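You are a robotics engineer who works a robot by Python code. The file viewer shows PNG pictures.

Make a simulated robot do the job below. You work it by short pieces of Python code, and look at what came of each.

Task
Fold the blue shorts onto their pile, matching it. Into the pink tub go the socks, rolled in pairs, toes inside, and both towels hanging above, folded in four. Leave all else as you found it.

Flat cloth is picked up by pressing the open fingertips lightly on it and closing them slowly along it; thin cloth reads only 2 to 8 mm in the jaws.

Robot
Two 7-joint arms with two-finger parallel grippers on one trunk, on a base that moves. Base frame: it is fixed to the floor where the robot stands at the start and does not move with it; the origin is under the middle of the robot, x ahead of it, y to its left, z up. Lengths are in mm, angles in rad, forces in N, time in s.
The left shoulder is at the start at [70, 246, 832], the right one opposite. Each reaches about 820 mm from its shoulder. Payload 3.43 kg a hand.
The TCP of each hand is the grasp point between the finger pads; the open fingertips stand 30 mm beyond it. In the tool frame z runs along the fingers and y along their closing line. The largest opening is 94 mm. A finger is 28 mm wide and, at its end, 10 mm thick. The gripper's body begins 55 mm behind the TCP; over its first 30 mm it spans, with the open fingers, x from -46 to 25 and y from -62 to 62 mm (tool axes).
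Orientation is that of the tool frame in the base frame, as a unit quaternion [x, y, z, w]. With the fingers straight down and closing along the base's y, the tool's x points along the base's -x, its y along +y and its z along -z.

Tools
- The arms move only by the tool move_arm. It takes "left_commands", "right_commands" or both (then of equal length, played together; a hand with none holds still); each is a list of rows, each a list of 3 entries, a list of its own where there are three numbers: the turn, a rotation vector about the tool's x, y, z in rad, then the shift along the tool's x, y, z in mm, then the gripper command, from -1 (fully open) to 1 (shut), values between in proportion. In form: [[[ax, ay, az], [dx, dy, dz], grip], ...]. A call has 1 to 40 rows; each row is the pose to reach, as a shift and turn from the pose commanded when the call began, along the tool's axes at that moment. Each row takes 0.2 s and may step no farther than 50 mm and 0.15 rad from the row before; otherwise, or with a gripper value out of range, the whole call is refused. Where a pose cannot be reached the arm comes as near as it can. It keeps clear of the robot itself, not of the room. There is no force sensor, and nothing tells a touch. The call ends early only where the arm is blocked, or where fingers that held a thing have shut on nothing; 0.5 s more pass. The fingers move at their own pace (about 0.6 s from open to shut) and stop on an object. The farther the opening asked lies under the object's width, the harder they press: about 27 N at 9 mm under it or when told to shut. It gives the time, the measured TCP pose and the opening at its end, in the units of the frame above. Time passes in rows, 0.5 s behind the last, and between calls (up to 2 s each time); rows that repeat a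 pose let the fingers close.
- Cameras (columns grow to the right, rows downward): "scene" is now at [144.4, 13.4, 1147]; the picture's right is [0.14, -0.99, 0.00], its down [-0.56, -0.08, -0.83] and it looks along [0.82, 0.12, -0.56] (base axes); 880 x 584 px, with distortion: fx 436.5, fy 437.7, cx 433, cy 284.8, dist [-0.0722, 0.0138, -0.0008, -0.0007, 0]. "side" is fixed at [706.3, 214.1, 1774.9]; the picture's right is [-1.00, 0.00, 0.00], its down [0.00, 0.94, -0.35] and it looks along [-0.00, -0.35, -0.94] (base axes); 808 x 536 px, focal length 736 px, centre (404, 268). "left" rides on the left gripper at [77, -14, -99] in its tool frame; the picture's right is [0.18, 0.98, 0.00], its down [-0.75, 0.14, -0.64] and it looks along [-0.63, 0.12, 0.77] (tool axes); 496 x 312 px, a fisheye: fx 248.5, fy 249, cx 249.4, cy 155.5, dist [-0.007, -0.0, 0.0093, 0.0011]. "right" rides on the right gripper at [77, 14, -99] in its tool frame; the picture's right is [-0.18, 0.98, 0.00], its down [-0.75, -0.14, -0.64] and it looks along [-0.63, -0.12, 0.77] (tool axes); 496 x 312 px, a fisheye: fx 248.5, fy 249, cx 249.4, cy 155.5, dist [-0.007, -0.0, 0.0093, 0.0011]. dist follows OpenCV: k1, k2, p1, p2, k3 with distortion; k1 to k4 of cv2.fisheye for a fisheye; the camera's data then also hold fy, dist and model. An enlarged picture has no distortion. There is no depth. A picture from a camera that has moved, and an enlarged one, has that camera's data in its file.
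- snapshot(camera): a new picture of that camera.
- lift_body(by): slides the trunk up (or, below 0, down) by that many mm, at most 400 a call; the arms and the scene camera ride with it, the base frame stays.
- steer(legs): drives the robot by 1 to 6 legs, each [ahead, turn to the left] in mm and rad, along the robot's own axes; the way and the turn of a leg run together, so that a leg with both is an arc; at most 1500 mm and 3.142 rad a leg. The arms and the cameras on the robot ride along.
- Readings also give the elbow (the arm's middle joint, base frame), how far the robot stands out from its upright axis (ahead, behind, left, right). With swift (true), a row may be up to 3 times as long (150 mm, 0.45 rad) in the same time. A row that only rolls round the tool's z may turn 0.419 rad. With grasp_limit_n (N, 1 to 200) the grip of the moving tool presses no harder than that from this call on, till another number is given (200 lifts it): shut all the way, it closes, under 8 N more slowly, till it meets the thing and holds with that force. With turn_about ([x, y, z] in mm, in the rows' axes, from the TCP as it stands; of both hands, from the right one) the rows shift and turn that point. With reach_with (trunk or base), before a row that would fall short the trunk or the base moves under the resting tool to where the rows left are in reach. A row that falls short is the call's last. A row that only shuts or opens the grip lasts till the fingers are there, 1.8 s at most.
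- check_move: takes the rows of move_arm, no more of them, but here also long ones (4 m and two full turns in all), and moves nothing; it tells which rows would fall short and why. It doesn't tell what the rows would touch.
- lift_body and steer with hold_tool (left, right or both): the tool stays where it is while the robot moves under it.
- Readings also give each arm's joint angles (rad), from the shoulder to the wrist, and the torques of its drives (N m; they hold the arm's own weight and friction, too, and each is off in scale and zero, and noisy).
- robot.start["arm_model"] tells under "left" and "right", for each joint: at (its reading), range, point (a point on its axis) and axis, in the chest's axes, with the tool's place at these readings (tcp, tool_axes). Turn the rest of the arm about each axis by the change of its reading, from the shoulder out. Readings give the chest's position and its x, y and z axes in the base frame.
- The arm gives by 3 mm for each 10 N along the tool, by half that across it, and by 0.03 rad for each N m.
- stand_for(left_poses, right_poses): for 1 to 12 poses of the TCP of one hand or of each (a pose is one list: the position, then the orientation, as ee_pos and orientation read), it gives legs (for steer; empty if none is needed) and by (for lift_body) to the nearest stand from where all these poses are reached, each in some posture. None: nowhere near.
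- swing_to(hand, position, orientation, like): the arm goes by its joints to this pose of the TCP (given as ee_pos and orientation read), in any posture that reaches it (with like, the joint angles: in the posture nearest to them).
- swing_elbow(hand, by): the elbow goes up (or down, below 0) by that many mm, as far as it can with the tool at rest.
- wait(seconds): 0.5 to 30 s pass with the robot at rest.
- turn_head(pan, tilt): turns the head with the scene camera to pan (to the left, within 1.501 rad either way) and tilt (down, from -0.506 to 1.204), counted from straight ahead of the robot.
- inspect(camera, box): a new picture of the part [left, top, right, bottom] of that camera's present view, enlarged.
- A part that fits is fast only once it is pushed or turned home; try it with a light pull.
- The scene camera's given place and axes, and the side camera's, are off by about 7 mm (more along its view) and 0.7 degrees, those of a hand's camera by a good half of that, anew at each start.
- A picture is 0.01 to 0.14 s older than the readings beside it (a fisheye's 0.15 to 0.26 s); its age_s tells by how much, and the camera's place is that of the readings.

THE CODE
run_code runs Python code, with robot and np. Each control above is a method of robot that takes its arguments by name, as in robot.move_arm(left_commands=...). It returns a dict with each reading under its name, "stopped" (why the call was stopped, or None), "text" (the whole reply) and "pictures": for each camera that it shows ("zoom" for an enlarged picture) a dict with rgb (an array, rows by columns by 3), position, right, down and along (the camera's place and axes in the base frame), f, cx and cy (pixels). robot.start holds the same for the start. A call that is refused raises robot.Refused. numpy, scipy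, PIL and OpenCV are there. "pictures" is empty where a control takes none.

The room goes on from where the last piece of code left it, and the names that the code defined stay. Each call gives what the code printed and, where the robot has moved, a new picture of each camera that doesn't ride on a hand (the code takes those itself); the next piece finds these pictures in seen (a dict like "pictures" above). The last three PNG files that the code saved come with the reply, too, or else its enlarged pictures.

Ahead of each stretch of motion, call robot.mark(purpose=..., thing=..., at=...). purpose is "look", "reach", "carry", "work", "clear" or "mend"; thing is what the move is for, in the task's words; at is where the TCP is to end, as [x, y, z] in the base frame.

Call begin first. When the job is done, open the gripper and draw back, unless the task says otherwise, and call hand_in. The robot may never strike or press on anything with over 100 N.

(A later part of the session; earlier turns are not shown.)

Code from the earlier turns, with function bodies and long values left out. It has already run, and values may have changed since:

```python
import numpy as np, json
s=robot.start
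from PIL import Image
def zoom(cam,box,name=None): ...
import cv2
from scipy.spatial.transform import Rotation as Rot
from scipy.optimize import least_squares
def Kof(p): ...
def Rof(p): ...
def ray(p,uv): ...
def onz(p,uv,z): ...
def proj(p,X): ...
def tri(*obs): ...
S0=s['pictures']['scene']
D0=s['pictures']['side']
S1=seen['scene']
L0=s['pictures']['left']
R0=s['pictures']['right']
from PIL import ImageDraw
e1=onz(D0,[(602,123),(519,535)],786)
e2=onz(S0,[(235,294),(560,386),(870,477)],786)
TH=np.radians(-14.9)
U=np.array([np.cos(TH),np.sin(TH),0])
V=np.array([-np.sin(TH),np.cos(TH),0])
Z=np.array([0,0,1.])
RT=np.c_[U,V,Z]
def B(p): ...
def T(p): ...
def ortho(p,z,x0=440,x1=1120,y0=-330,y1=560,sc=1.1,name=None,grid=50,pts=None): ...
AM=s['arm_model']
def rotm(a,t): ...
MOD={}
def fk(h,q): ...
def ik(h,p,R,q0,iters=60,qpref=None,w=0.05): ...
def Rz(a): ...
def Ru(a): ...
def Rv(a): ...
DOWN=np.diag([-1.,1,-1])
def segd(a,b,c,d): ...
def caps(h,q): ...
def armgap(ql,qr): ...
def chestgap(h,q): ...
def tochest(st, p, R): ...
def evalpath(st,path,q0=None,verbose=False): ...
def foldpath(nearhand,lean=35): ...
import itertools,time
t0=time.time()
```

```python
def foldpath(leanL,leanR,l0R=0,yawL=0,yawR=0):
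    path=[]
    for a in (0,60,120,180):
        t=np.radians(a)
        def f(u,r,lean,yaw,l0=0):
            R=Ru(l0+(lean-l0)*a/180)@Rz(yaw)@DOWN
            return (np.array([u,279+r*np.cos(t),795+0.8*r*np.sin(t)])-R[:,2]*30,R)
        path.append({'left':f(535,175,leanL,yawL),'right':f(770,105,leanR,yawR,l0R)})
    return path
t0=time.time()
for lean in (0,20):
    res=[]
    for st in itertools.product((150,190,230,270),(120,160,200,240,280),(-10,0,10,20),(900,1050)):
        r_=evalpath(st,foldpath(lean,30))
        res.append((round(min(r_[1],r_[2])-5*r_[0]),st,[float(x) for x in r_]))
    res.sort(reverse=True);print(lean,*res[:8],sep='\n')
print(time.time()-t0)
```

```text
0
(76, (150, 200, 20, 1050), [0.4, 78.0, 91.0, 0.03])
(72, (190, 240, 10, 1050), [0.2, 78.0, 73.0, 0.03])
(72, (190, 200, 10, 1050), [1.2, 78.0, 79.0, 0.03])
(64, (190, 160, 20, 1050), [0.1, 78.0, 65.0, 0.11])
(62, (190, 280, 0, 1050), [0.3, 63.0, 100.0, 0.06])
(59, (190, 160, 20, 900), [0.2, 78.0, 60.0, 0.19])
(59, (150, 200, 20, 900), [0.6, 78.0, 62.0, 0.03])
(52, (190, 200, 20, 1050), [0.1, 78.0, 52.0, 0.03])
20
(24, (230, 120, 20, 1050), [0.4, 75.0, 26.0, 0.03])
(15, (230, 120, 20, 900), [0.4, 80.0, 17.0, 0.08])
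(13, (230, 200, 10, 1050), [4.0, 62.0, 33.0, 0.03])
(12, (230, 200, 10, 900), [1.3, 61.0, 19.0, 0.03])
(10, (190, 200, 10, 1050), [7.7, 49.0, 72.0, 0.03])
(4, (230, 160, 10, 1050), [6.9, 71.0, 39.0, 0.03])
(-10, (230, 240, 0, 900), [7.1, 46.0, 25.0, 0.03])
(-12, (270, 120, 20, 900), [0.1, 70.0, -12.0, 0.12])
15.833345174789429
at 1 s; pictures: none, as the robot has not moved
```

```python
def spath(x,y,hd):
    def f(p):
        l1,a1,l2=p;a2=hd-a1
        X=l1*np.sinc(a1/np.pi);Y=l1*(1-np.cos(a1))/a1
        X2=l2*np.sinc(a2/np.pi);Y2=l2*(1-np.cos(a2))/a2
        return [X+np.cos(a1)*X2-np.sin(a1)*Y2-x,Y+np.sin(a1)*X2+np.cos(a1)*Y2-y,l1-l2]
    l1,a1,l2=least_squares(f,[x/2,2*np.arctan2(y,x)+1e-3,x/2]).x
    return [[float(l1),float(a1)],[float(l2),float(hd-a1)]]
def step2path():
    path=[]
    for (u,dv,z) in ((650,0,790),(650,0,970),(690,-320,975),(545,-320,825)):
        RL=Ru(-15)@Rz(-90)@DOWN;RR=Ru(15)@Rz(90)@DOWN
        path.append({'left':(np.array([u,250+dv,z])-RL[:,2]*30,RL),'right':(np.array([u,130+dv,z])-RR[:,2]*30,RR)})
    return path
for hd in (-10,-20,-30): print(hd,evalpath((205,150,hd,980),step2path()))
for ln in (0,10,20): print(ln,evalpath((205,150,20,980),foldpath(ln,30)))
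g=B([205,150,0]);legs=spath(g[0]+2,g[1]-1.5,np.radians(5));print(g,legs)
LAST={}
def rd(r,show=True):
    LAST.update({k:v for k,v in r.items() if k not in('pictures','text')})
    if show:
        print('t',r['time'],'stopped',r['stopped'],'base',r.get('robot x, y, heading'),'chest',r.get('chest position'))
        for h in('left','right'):
            p=T(r[h+'_ee_pos']);R=RT.T@Rot.from_quat(r[h+'_orientation']).as_matrix()
            print(h,'tcp',p.round(1),'tip',(p+30*R[:,2]).round(1),'open',r[h+'_opening'],'q',np.round(r[h+'_joint angles'],2).tolist(),'elb',T(r[h+'_elbow']).round())
    return r
robot.mark(purpose='reach',thing='blue shorts',at=B([535,454,900]).tolist())
rd(robot.lift_body(by=150,hold_tool='both'))
rd(robot.steer(legs=legs))
r=rd(robot.turn_head(pan=-0.15,tilt=0.85));print(r['text'])
```

```text
-10 (np.float64(0.3), 75, 124, np.float64(0.33))
-20 (np.float64(0.2), 75, 134, np.float64(0.17))
-30 (np.float64(0.2), 75, 118, np.float64(0.04))
0 (np.float64(0.1), 78, 54, np.float64(0.19))
10 (np.float64(0.1), 80, 46, np.float64(0.05))
20 (np.float64(17.4), 74, 45, np.float64(0.03))
[236.7  92.2   0. ] [[129.91389661791786, 0.6829022093780076], [129.91389661791786, -0.5956357467782911]]
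t 4.3 stopped None base [-2.0, 1.5, 0.004] chest [0.1, -0.0, 982.0]
left tcp [375.9 315.7 932. ] tip [375.8 315.7 902. ] open 94.0 q [2.39, 0.9, 1.04, 1.95, -0.48, -1.87, 1.5] elb [  94.  497. 1118.]
right tcp [358.3 -18.1 979. ] tip [358.3 -18.1 949. ] open 94.0 q [2.32, 0.77, 1.42, 2.13, -0.26, -1.98, 1.98] elb [ 341. -352. 1134.]
t 8.8 stopped None base [234.2, 90.6, 0.087] chest [239.2, 93.6, 982.0]
left tcp [552.1 500.3 933.4] tip [552.  500.3 903.4] open 94.0 q [2.39, 0.9, 1.04, 1.95, -0.47, -1.87, 1.5] elb [ 255.  656. 1119.]
right tcp [565.4 166.4 980. ] tip [565.4 166.4 950. ] open 94.0 q [2.33, 0.77, 1.42, 2.13, -0.26, -1.98, 1.98] elb [ 579. -168. 1135.]
t 10.4 stopped None base [234.2, 90.6, 0.087] chest [239.4, 93.5, 982.0]
left tcp [552.5 500.2 933.2] tip [552.4 500.2 903.2] open 94.0 q [2.39, 0.9, 1.04, 1.95, -0.47, -1.87, 1.5] elb [ 255.  656. 1119.]
right tcp [565.6 166.3 980. ] tip [565.6 166.3 950. ] open 94.0 q [2.33, 0.77, 1.42, 2.13, -0.26, -1.98, 1.98] elb [ 579. -168. 1135.]
time: 10.4
left_ee_pos: [662.5, 341.3, 933.2]
left_orientation: [-0.044, 0.999, 0.001, -0.001]
left_opening: 94.0
left_joint angles: [2.393, 0.895, 1.04, 1.948, -0.473, -1.873, 1.504]
left_joint torques: [10.3, -4.05, 8.23, -3.9, 0.03, 0.12, -0.02]
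left_elbow: [415.0, 568.0, 1119.0]
right_ee_pos: [589.3, 15.3, 980.0]
right_orientation: [-0.045, 0.999, 0.0, 0.0]
right_opening: 94.0
right_joint angles: [2.327, 0.773, 1.422, 2.128, -0.262, -1.984, 1.983]
right_joint torques: [10.63, -0.16, 6.41, -6.49, -0.1, 0.01, 0.05]
right_elbow: [516.0, -311.0, 1135.0]
trunk travel left (down, up): [-562.0, 278.0]
robot x, y, heading: [234.2, 90.6, 0.087]
stands out: [500.0, 270.0, 530.0, 490.0]
chest position: [239.4, 93.5, 982.0]
chest axes: [[0.9959, 0.0908, -0.0001], [-0.0908, 0.9959, 0.0], [0.0001, 0.0, 1.0]]
head pan, tilt: [-0.152, 0.852]
at 10 s; pictures: scene, side
```

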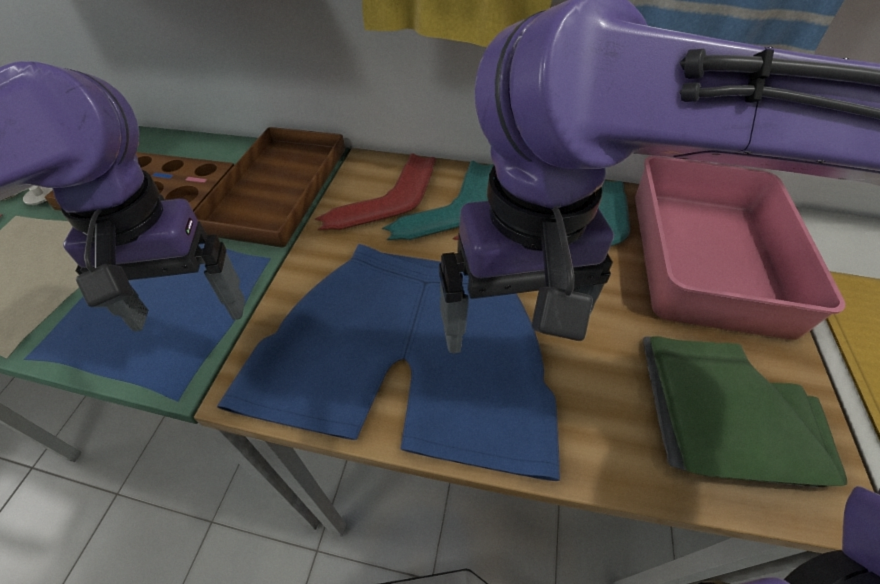

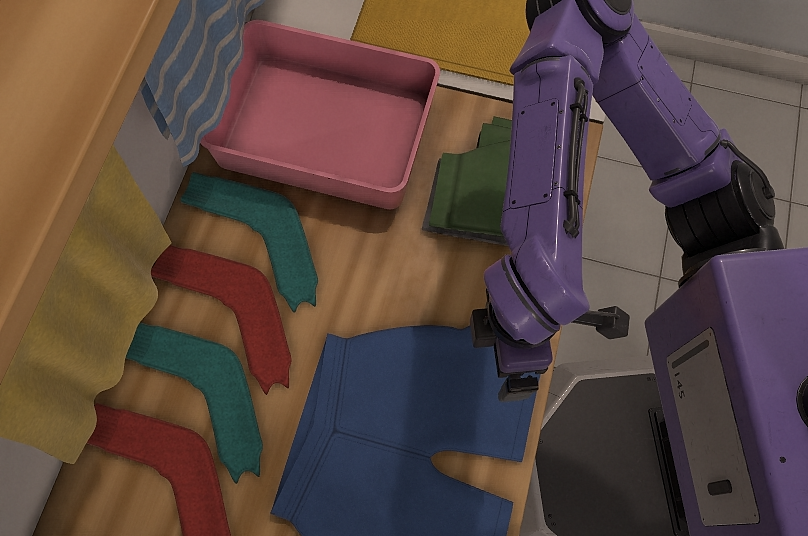

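```python
S2=seen['scene'];D2=seen['side'];ST2=dict(LAST)
def snap(c,name=None,sc=2):
    p=robot.snapshot(camera=c)['pictures'][c]
    if name:
        im=(255*(p['rgb']/255.)**0.7).astype(np.uint8)
        Image.fromarray(im).resize((im.shape[1]*sc,im.shape[0]*sc),Image.BICUBIC).save(name+'.png')
    return p
L2=snap('left','l');R2=snap('right','r')
def crops(items,name,half=16,sc=8):
    W=2*half*sc;n=len(items);cols=min(n,5);rows=(n+cols-1)//cols
    I=Image.new('RGB',(W*cols,W*rows));d=ImageDraw.Draw(I)
    for i,(p,uv) in enumerate(items):
        M=np.array([[sc,0,W/2-sc*uv[0]],[0,sc,W/2-sc*uv[1]]],float)
        im=cv2.warpAffine(p['rgb'],M,(W,W),flags=cv2.INTER_CUBIC)
        im=(255*(im/255.)**0.6).astype(np.uint8)
        x,y=(i%cols)*W,(i//cols)*W;I.paste(Image.fromarray(im),(x,y))
        d.line([(x+W/2-6,y+W/2),(x+W/2+6,y+W/2)],fill='yellow');d.line([(x+W/2,y+W/2-6),(x+W/2,y+W/2+6)],fill='yellow')
        d.text((x+3,y+3),f'{i} {np.round(uv,1)}',fill='yellow')
    I.save(name+'.png')
crops([(S2,(137,327)),(S2,(238,315)),(S2,(454,350)),(S2,(195,419)),(S2,(218,407)),(S2,(356,439)),(S2,(402,450)),(S2,(559,479)),(S2,(403,360)),(S2,(426,283)),(S0,(224,300)),(S0,(328,310)),(S0,(604,387)),(S0,(782,402)),(S0,(235,294))],'c')
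```

```text
at 10 s; pictures: l.png, r.png, c.png
```

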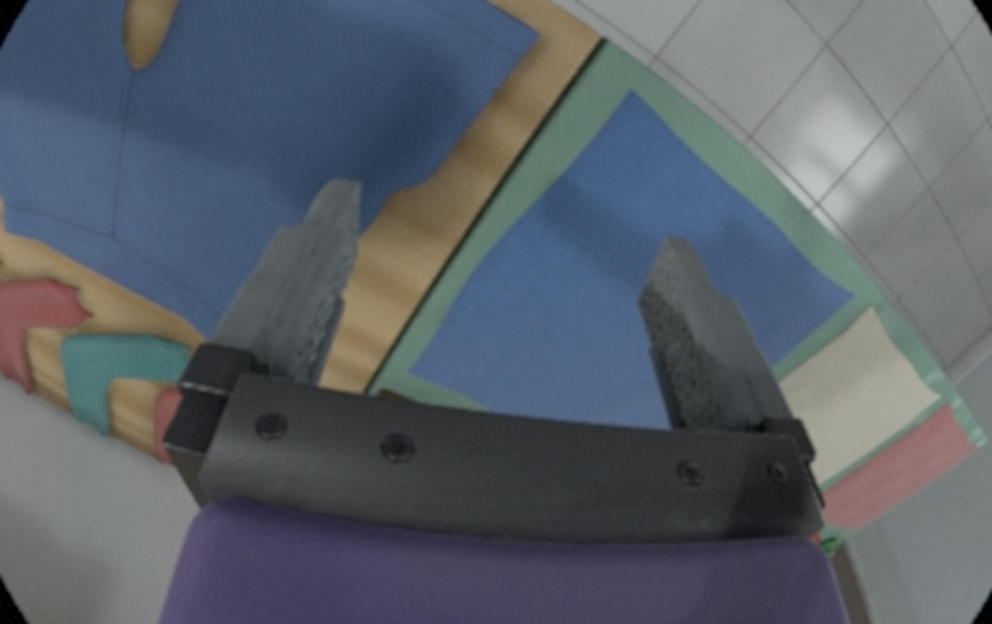

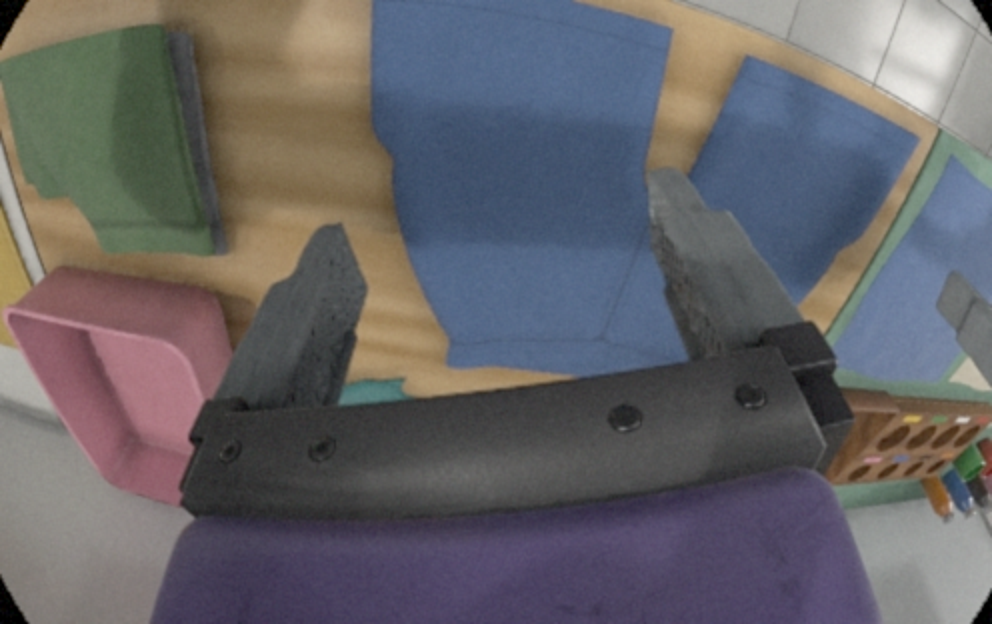

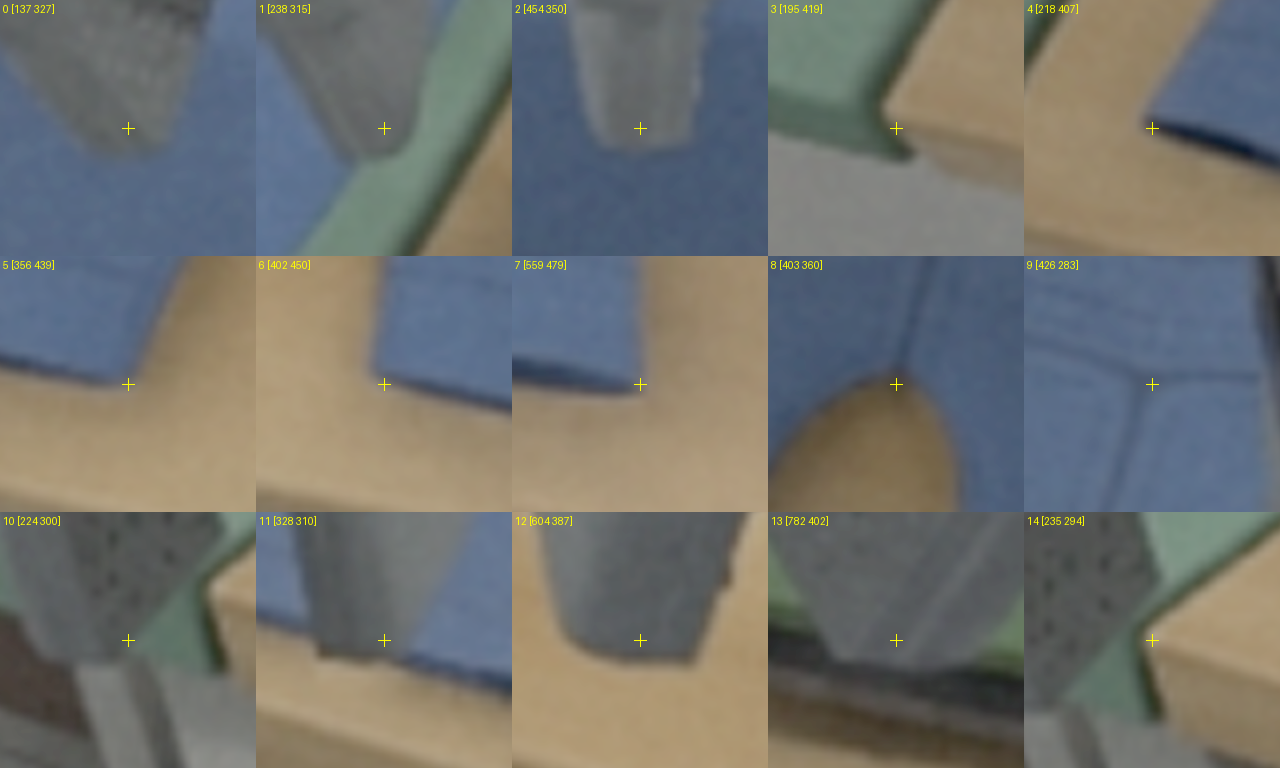

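```python
def tool(st,h): return np.array(st[h+'_ee_pos'],float),Rot.from_quat(st[h+'_orientation']).as_matrix()
def tipw(st,h,sg,x=5):
    p,R=tool(st,h);return p+R@[x,sg*(st[h+'_opening']/2+5),30]
hh=lambda u,v:(u/2-.25,v/2-.25)
OBS=[]  # (camname, pic, uv, point name or 3D, sigma)
def add(c,p,d,sig=1.0):
    for k,uv in (d.items() if isinstance(d,dict) else d): OBS.append((c,p,np.array(uv,float),k,sig))
add('scene',S2,[(tipw(ST2,'left',1),(137,330.5)),(tipw(ST2,'left',-1),(236.5,319)),(tipw(ST2,'right',1),(454.5,353))],2)
add('scene',S0,[(tipw(s,'left',1),(219,302.5)),(tipw(s,'left',-1),(325.5,312.5)),(tipw(s,'right',1),(603.5,390)),(tipw(s,'right',-1),(781,405.5))],3)
add('scene',S2,dict(tc=(193.7,417),hL=(217,406),hLi=(356,439),hRi=(400.5,449),hR=(559,479.5),cr=(403.3,358),ws=(424.5,282.5),fl=(350.5,150),gw=(741,344),tA=(318.5,229),tB=(387,239.5)))
add('scene',S0,dict(tc=(234.5,293),hL=(256,287),hLi=(357,319),hRi=(396,331),hR=(531,369),cr=(417,280),ws=(446,239),fl=(412,164),yR=(561,57),yL=(428,43),bL=(615,52)))
add('scene',S1,dict(yR=(481,388),yL=(361,378),bL=(526,383),fl=(344,485)))
add('left',L2,[(tipw(ST2,'left',-1),hh(345,180)),(tipw(ST2,'left',1),hh(675,238))],2)
add('right',R2,[(tipw(ST2,'right',-1),hh(332,224)),(tipw(ST2,'right',1),hh(665,169))],2)
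add('left',L2,dict(tc=hh(602,37),hL=hh(540,35),cr=hh(138,70),ws=hh(113,235)))
add('right',R2,dict(hRi=hh(672,29),hLi=hh(747,56),hL=hh(921,138),tc=hh(940,126),ws=hh(602,340),gw=hh(103,250)))
add('left',L0,dict(hR=(55,90.5),hLi=(208.5,147.5),hL=(317.5,189)),1.5)
add('right',R0,dict(hR=(311,145.5),hLi=(423,155),hL=(472,160.5),nr=(90.5,121)),1.5)
add('side',D0,dict(hR=(548,335),hRi=(523,461),hLi=(513,502),cr=(432,458),ws=(335,431),yR=(171,243),yL=(76,464),bL=(185,166),gw=(442,153),nr=(602,123),tB=(258,478)))
CN=['scene','side','left','right'];CORR={c:np.zeros(6) for c in CN}
def fix(c,p,k=None):
    k=CORR[c] if k is None else k;R=Rof(p);Q=Rot.from_rotvec(k[3:]).as_matrix()@R
    q=dict(p);q['position']=np.array(p['position'])+R.T@k[:3];q['right'],q['down'],q['along']=Q;return q
def bundle(verbose=True):
    names=sorted({o[3] for o in OBS if isinstance(o[3],str)})
    X0=[tri(*[(o[1],o[2]) for o in OBS if isinstance(o[3],str) and o[3]==n])[0] for n in names]
    def res(x,raw=False):
        out=[];P=dict(zip(names,x[24:].reshape(-1,3)))
        for c,p,uv,k,sg in OBS:
            i=CN.index(c);X=P[k] if isinstance(k,str) else k
            out.append((proj(fix(c,p,x[6*i:6*i+6]*[1,1,1,.001,.001,.001]),X)[0]-uv)/(1 if raw else sg))
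        if raw: return out
        pri=np.r_[[4,4,7,8,8,8]*2,[2.5,2.5,4,5,5,5]*2]
        ex=[(P['tc'][2]-P['nr'][2])/1,(P['tc'][2]-P['fl'][2])/2]
        return np.r_[np.ravel(out),x[:24]/pri,ex]
    sol=least_squares(res,np.r_[np.zeros(24),np.ravel(X0)],loss='soft_l1')
    for i,c in enumerate(CN): CORR[c]=sol.x[6*i:6*i+6]*[1,1,1,.001,.001,.001];print(c,sol.x[6*i:6*i+6])
    P=dict(zip(names,sol.x[24:].reshape(-1,3)))
    for n in names: print(n,T(P[n]))
    for o,e in zip(OBS,res(sol.x,True)):
        if np.abs(e).max()>2: print('big',o[0],o[3],e)
    return P
PTS=bundle()
```

```text
scene [-4.5 -4.2  4.1  9.4 -0.6 -2.5]
side [-1.7  1.9 -3.9  3.9  3.2 -5.8]
left [-4.   4.4 -0.3  0.2  1.8  6.6]
right [ 0.8  7.6  0.3 -3.3  0.1 -1.4]
bL [ 956.6   84.9 1066.8]
cr [623.7 287.8 783.1]
fl [1082.2  511.7  781. ]
gw [ 712.7 -144.1  806.4]
hL [510.1 491.  789.1]
hLi [508.3 315.5 787.1]
hR [505.5  87.7 789.4]
hRi [507.  262.1 786. ]
nr [ 486.1 -270.5  780.5]
tA [ 325.3  181.9 1289.4]
tB [836.8 368.2 780.8]
tc [493.8 518.4 780.6]
ws [754.6 286.7 786.1]
yL [ 947.5  406.  1064.5]
yR [ 945.1  168.3 1054.9]
big scene hLi [3.  0.3]
big scene hR [ 2.3 -0.5]
big scene ws [2.8 0.1]
big right hLi [-2.3 -0.2]
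at 10 s; pictures: none, as the robot has not moved
```

```python
ZT=781
ortho(fix('scene',S2),787,x0=470,x1=850,y0=40,y1=540,sc=2,name='o1')
ortho(fix('side',D0),787,x0=470,x1=850,y0=40,y1=540,sc=2,name='o2')
a=ortho(fix('scene',S2),808,x0=490,x1=760,y0=-270,y1=0,sc=2);b=ortho(fix('side',D0),808,x0=490,x1=760,y0=-270,y1=0,sc=2)
I=Image.new('RGB',(1080,540));I.paste(a,(0,0));I.paste(b,(540,0));I.save('o3.png')
```

```text
at 10 s; pictures: o1.png, o2.png, o3.png
```

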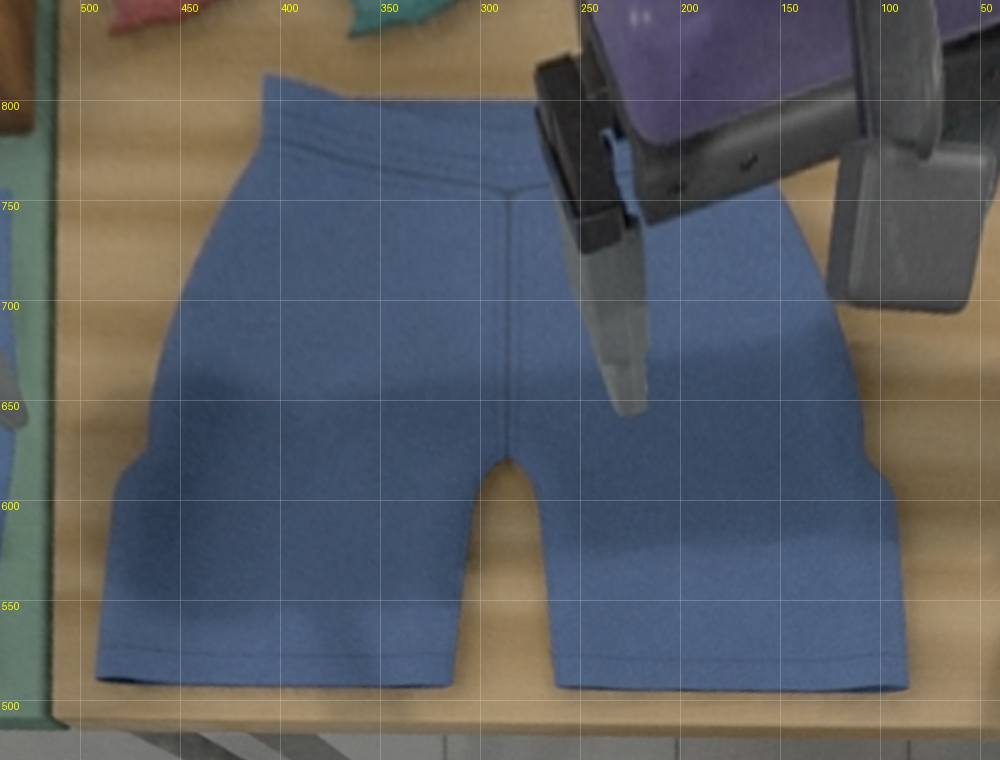

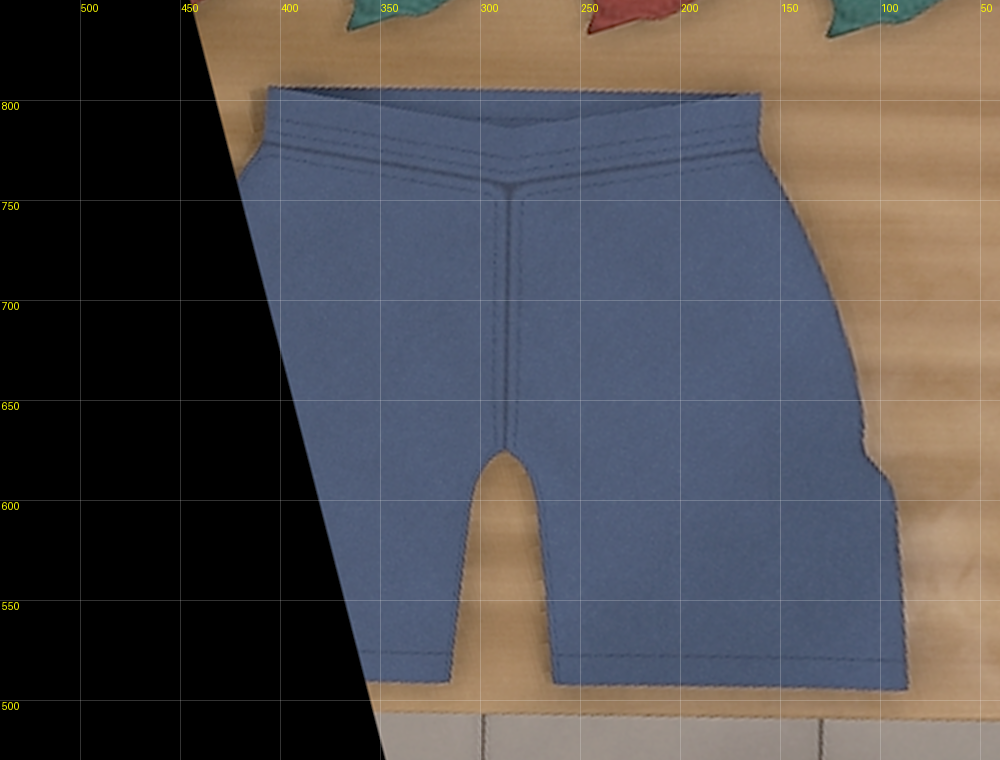

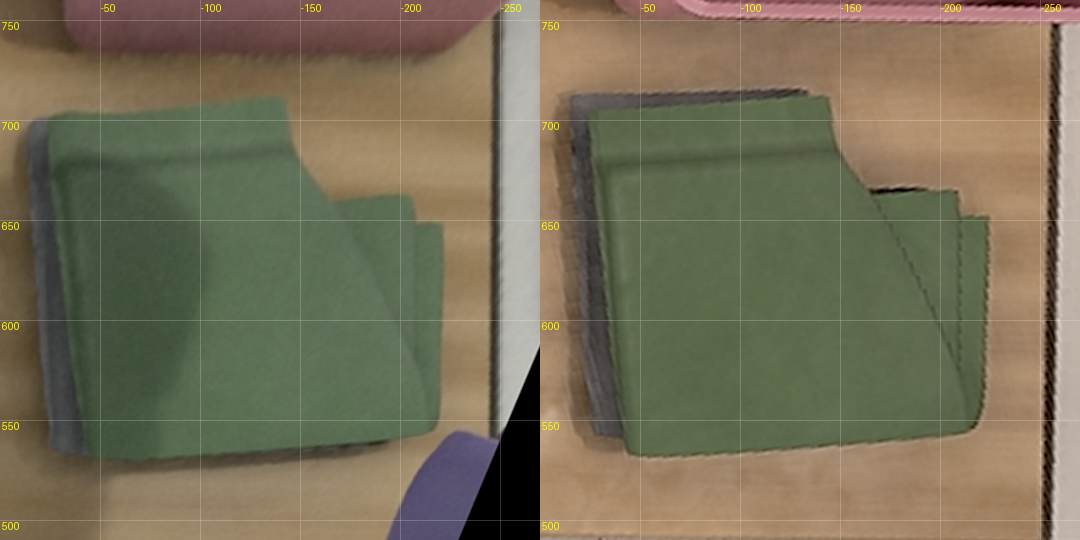

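```python
from scipy.spatial.transform import Slerp, RotationSpline
from scipy.interpolate import PchipInterpolator
HANDS=('left','right')
CMD={};GRIP={'left':94.,'right':94.}
def meas(h):
    p,R=tool(LAST,h);return T(p),RT.T@R
def sync(*hs):
    for h in hs or HANDS: CMD[h]=meas(h)
def tip(h):
    p,R=meas(h);return p+30*R[:,2]
def W(n,t,R,w):  # n rows to reach fingertip point t (table axes), orientation R, opening w
    return (n,np.array(t,float),np.array(R),float(w))
def build(h,wps,smooth=True):
    p0,R0=CMD[h];ts=[0];P=[p0+30*R0[:,2]];Rs=[R0];G=[GRIP[h]]
    for n,t,R,w in wps: ts.append(ts[-1]+n);P.append(t);Rs.append(R);G.append(w)
    k=np.arange(1,ts[-1]+1)
    Pk=PchipInterpolator(ts,np.array(P))(k) if smooth and len(ts)>2 else np.array([np.interp(k,ts,np.array(P)[:,i]) for i in range(3)]).T
    Rk=Slerp(ts,Rot.from_matrix(np.array(Rs)))(k).as_matrix();Gk=np.interp(k,ts,G)
    return [(Pk[i]-30*Rk[i][:,2],Rk[i],Gk[i]) for i in range(len(k))]
def rows(h,seq):
    p0,R0=CMD[h]
    return [[Rot.from_matrix(R0.T@R).as_rotvec().tolist(),(R0.T@(p-p0)).tolist(),float(np.clip(1-2*w/94,-1,1))] for p,R,w in seq]
def steps(h,seq):
    p,R=CMD[h];a=b=0
    for q,Q,w in seq:
        a=max(a,np.linalg.norm(q-p));b=max(b,Rot.from_matrix(R.T@Q).magnitude());p,R=q,Q
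    return round(a,1),round(b,3)
def mkseq(L,R,smooth=True):
    S={h:build(h,w,smooth) for h,w in (('left',L),('right',R)) if w}
    n=max(len(v) for v in S.values())
    for h in S: S[h]+=[S[h][-1]]*(n-len(S[h]))
    return S
def chk(L=None,R=None,S=None,smooth=True):
    S=S or mkseq(L,R,smooth);print({h:(len(S[h]),steps(h,S[h])) for h in S})
    r=robot.check_move(**{h+'_commands':rows(h,S[h]) for h in S});print(r['text']);return r
def go(L=None,R=None,S=None,smooth=True,show=True,**kw):
    S=S or mkseq(L,R,smooth)
    r=robot.move_arm(**{h+'_commands':rows(h,S[h]) for h in S},**kw)
    rd(r,show)
    for h in S:
        CMD[h]=S[h][-1][:2];GRIP[h]=S[h][-1][2]
        e=meas(h)[0]-CMD[h][0]
        if show: print(' err',h,e.round(1),'tq',r[h+'_joint torques'])
        if np.linalg.norm(e)>15: print('!!! OFF',h);sync(h)
    if r['stopped']: print(r['text'])
    return r
def mark(purpose,thing,at): robot.mark(purpose=purpose,thing=thing,at=B(at).round(0).tolist())
sync()
Lw=[W(5,[545,485,880],Rz(10)@DOWN,70),W(5,[538,470,810],DOWN,42)]
Rw=[W(6,[735,335,885],Rz(8)@DOWN,65),W(4,[774,390,815],DOWN,42)]
r=chk(Lw,Rw)
```

```text
{'left': (10, (np.float64(18.4), 0.035)), 'right': (10, (np.float64(52.5), 0.035))}
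every row is in reach
at 10 s; pictures: scene, side
```

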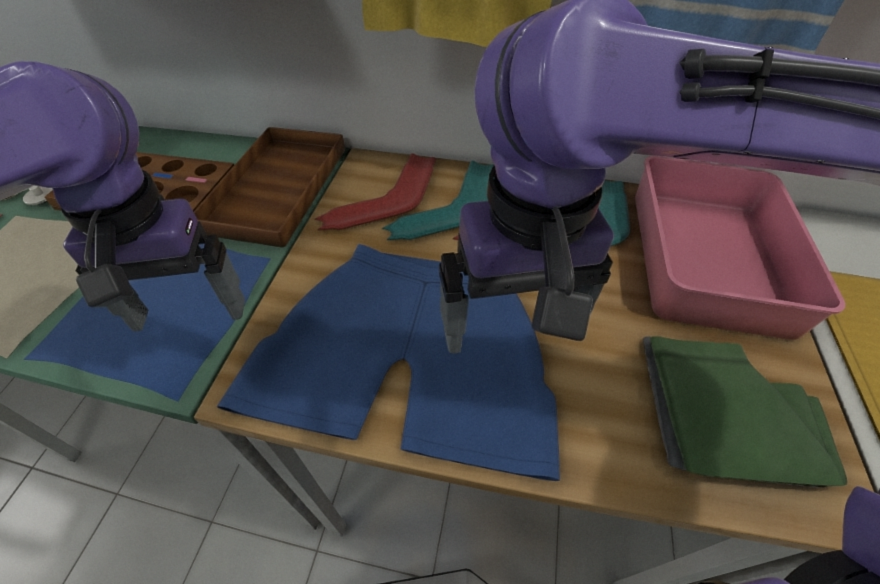

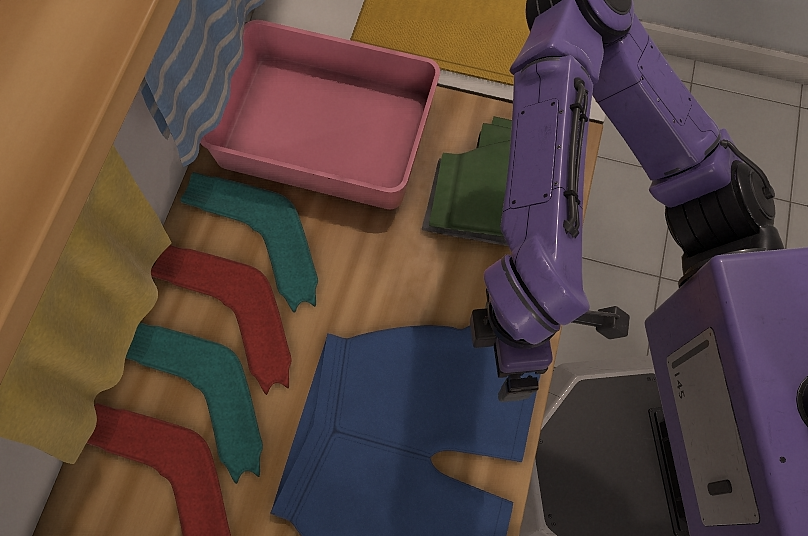

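```python
Lw=[W(6,[545,485,880],Rz(10)@DOWN,70),W(5,[538,470,805],DOWN,42)]
Rw=[W(7,[735,335,885],Rz(8)@DOWN,65),W(4,[774,390,810],DOWN,42)]
mark('reach','blue shorts',[538,470,835])
r=go(Lw,Rw)
robot.wait(seconds=0.5)
L3=snap('left','l');R3=snap('right','r');ST3=dict(LAST)
```

```text
t 13.4 stopped None base [234.2, 90.6, 0.087] chest [239.3, 93.3, 981.3]
left tcp [537.6 469.5 834.8] tip [537.7 469.7 804.8] open 42.0 q [2.16, 0.93, 1.07, 2.13, -0.79, -1.66, 1.24] elb [ 272.  668. 1077.]
right tcp [773.6 389.4 840.3] tip [773.6 389.5 810.3] open 42.0 q [1.77, -0.13, 1.28, 0.65, -0.6, -1.87, 1.69] elb [ 596.  104. 1029.]
 err left [-0.4 -0.5 -0.2] tq [9.8, -2.63, 8.18, -2.18, -0.06, 0.19, 0.0]
 err right [-0.4 -0.6  0.3] tq [19.13, 1.42, 4.74, -4.8, -0.15, 0.08, 0.04]
at 14 s; pictures: scene, side, l.png, r.png
```

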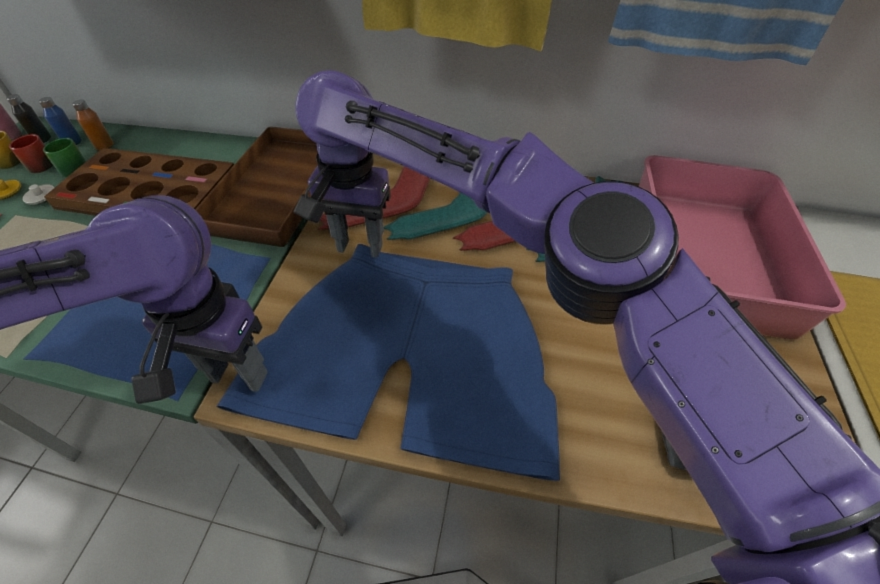

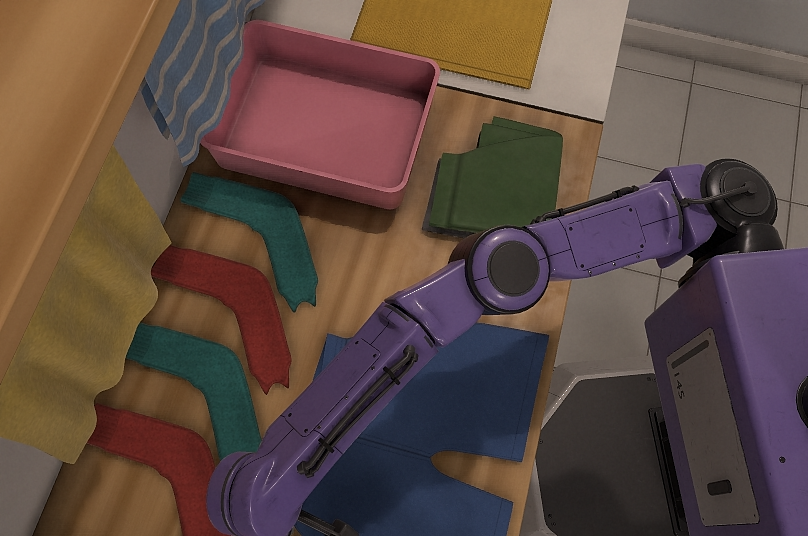

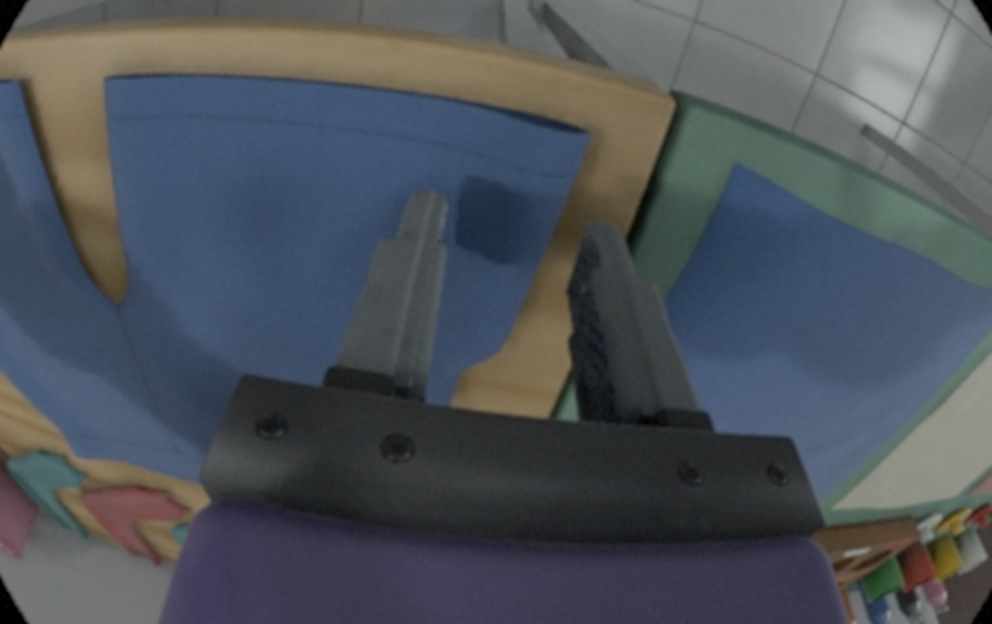

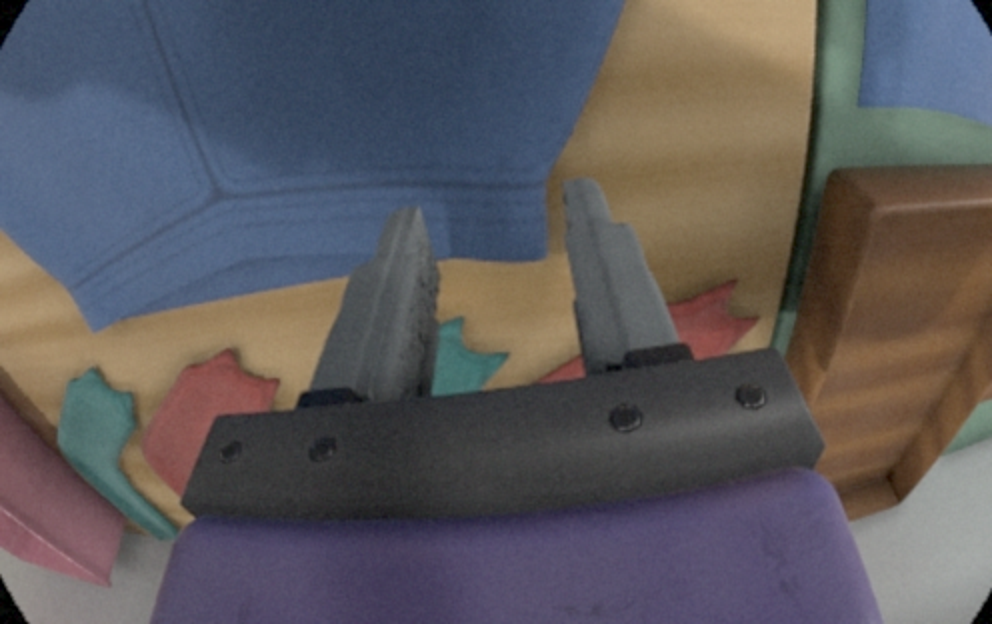

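```python
S3=seen['scene']
add('left',L3,dict(tc=hh(676,93),hL=hh(592,131),hLi=hh(105,78),hRi=hh(21,80),cr=hh(120,305)))
add('right',R3,dict(ws=hh(219,194),wL=hh(547,260),wR=hh(93,331),tA=hh(738,281),tB=hh(462,318)))
add('scene',S2,dict(wL=(359.5,245)));add('scene',S3,dict(wR=(512,268)));add('side',D0,dict(wL=(272,514),wR=(329,334)))
add('scene',S3,[(tipw(ST3,'left',-1,6),(256,391)),(tipw(ST3,'right',1,6),(340,252)),(tipw(ST3,'right',-1,6),(375,256))],1.5)
OBS[:]=[o for o in OBS if not(isinstance(o[3],str) and o[3]=='tB' and o[0]=='side')]
PTS=bundle()
```

```text
scene [-4.3 -3.8  3.8  9.2 -1.3 -2. ]
side [-1.7  1.5 -3.7  3.4  2.8 -6. ]
left [-2.6  5.5 -0.1 -3.7  6.8  4.7]
right [ 0.8  6.4 -0.1 -1.7  1.2 -0.7]
bL [ 956.4   84.1 1066.9]
cr [623.3 287.  783.9]
fl [1081.9  510.7  781.2]
gw [ 712.5 -145.   806.5]
hL [509.8 490.2 788.6]
hLi [507.6 314.4 787.9]
hR [505.2  86.9 789.4]
hRi [506.7 261.3 786.2]
nr [ 485.8 -271.3  780.7]
tA [834.1 484.4 786. ]
tB [832.4 365.  786.2]
tc [492.5 516.5 780.8]
wL [803.7 403.7 794.5]
wR [800.3 161.5 792.1]
ws [753.6 285.7 786.9]
yL [ 947.4  405.2 1064.5]
yR [ 944.9  167.5 1055. ]
big scene [579.6  66.6 950. ] [-1.2 -2.1]
big scene [ 336.3 -161.6  950.1] [-2.2 -1.2]
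big scene hLi [3.  0.1]
big scene hR [ 2.3 -0.4]
big scene ws [ 2.8 -0.1]
big right [589.  -36.9 950. ] [1.4 2.7]
big right [579.6  66.6 950. ] [-1.5  3.2]
big left tc [-1.6 -2.7]
big right hLi [-2.2  0.1]
at 14 s; pictures: none, as the robot has not moved
```

```python
mark('reach','blue shorts',[538,469,811])
r=go([W(2,[538,469,789],DOWN,42),W(2,[538,469,781],DOWN,42)],[W(2,[774,388,790],DOWN,42),W(2,[774,388,781],DOWN,42)])
L4=snap('left','l');R4=snap('right','r')
```

```text
t 15.0 stopped None base [234.2, 90.6, 0.087] chest [238.7, 93.5, 981.5]
left tcp [537.7 469.  812.5] tip [537.8 469.1 782.5] open 42.0 q [2.12, 0.92, 1.04, 2.13, -0.86, -1.6, 1.23] elb [ 277.  670. 1071.]
right tcp [773.5 388.4 813.7] tip [773.7 388.4 783.7] open 41.9 q [1.74, -0.12, 1.24, 0.68, -0.64, -1.79, 1.66] elb [ 600.  101. 1020.]
 err left [-0.3  0.   1.5] tq [9.11, -2.72, 7.26, -1.43, -0.02, 0.2, -0.05]
 err right [-0.5  0.4  2.7] tq [16.78, 1.83, 3.97, -4.01, 0.02, 0.05, 0.04]
at 15 s; pictures: scene, side, l.png, r.png
```

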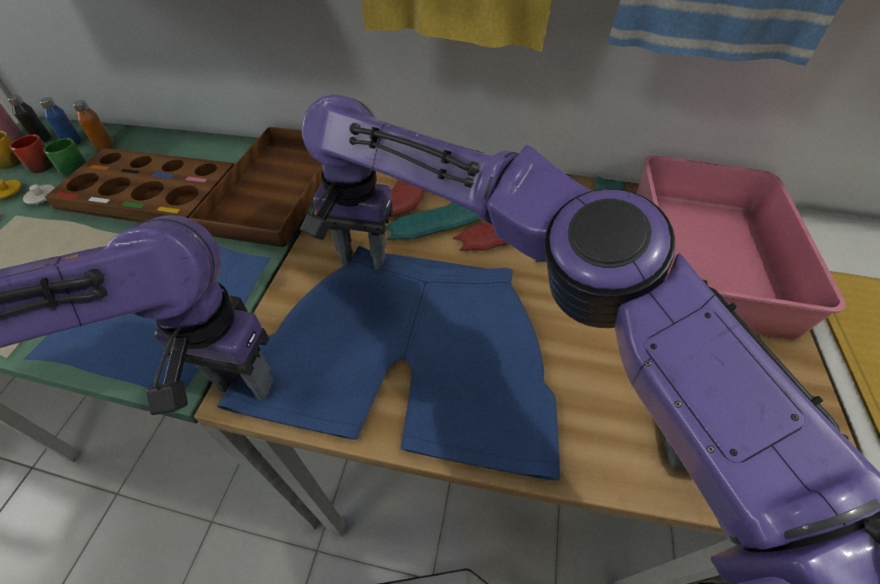

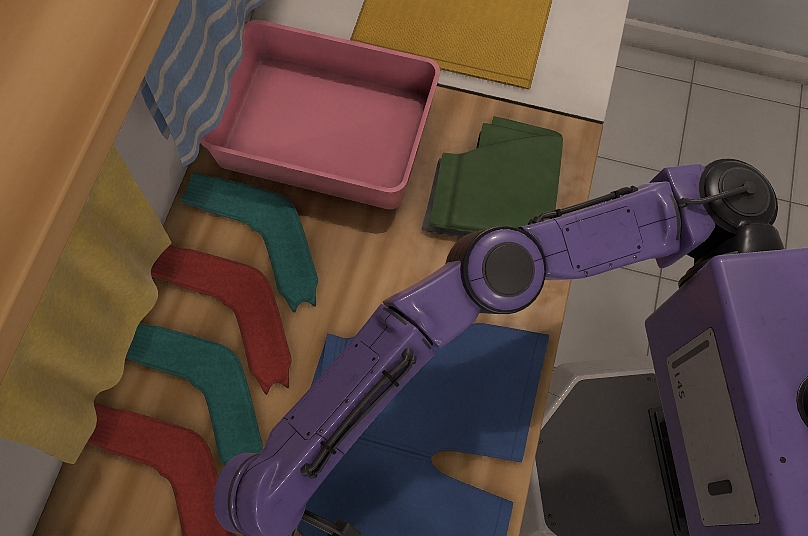

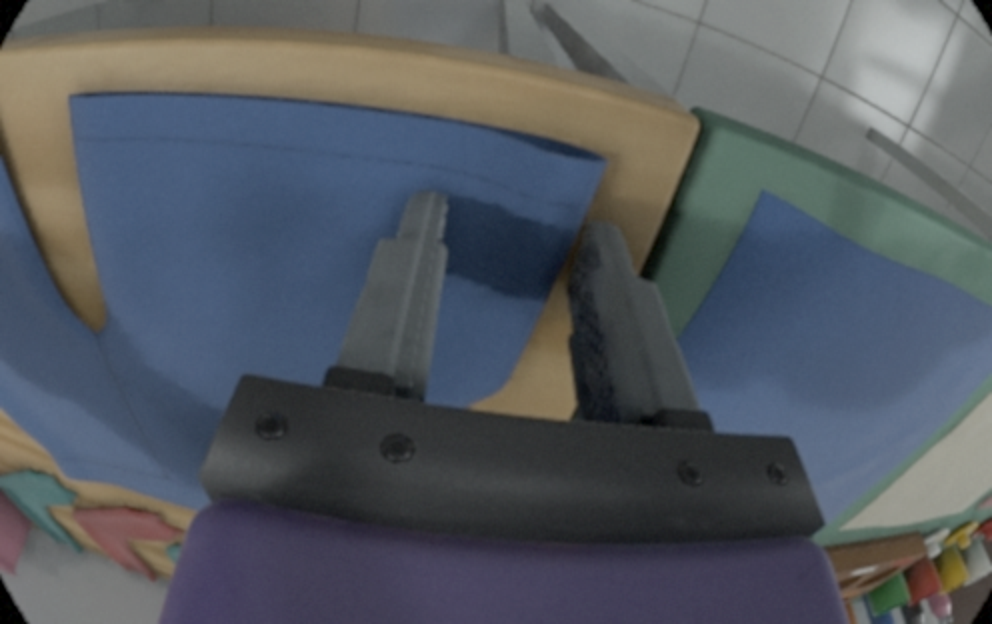

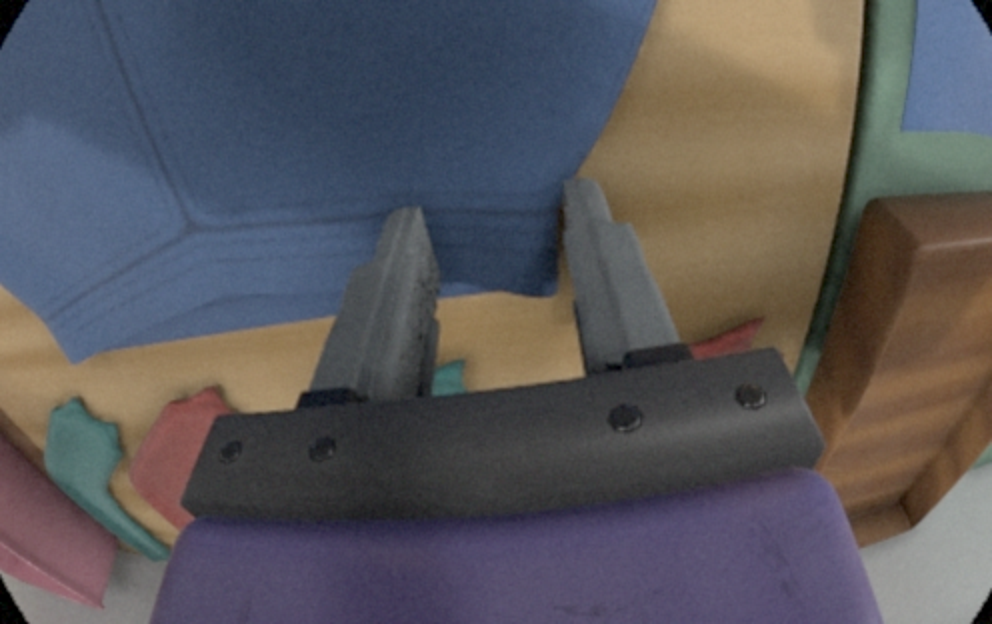

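```python
mark('work','blue shorts',[538,451,812])
r=go([W(7,[538,451,781.5],DOWN,0),W(2,[538,451,783],DOWN,0)],[W(7,[774,370,782],DOWN,0),W(2,[774,370,783],DOWN,0)],smooth=False)
L4=snap('left','l');R4=snap('right','r')
```

```text
t 17.2 stopped None base [234.2, 90.6, 0.087] chest [239.0, 93.6, 981.2]
left tcp [538.1 451.1 813.5] tip [538.2 451.  783.5] open 3.5 q [2.13, 0.88, 1.05, 2.14, -0.85, -1.58, 1.26] elb [ 287.  663. 1077.]
right tcp [773.1 370.9 814.2] tip [773.1 371.  784.2] open 7.4 q [1.77, -0.03, 1.23, 0.82, -0.64, -1.76, 1.69] elb [ 612.   77. 1029.]
 err left [0.1 0.1 0.5] tq [10.56, -1.99, 7.8, -1.46, 0.3, -0.13, -0.04]
 err right [-0.9  0.9  1.2] tq [18.31, 2.52, 4.26, -5.81, -0.62, -0.41, 0.07]
at 17 s; pictures: scene, side, l.png, r.png
```

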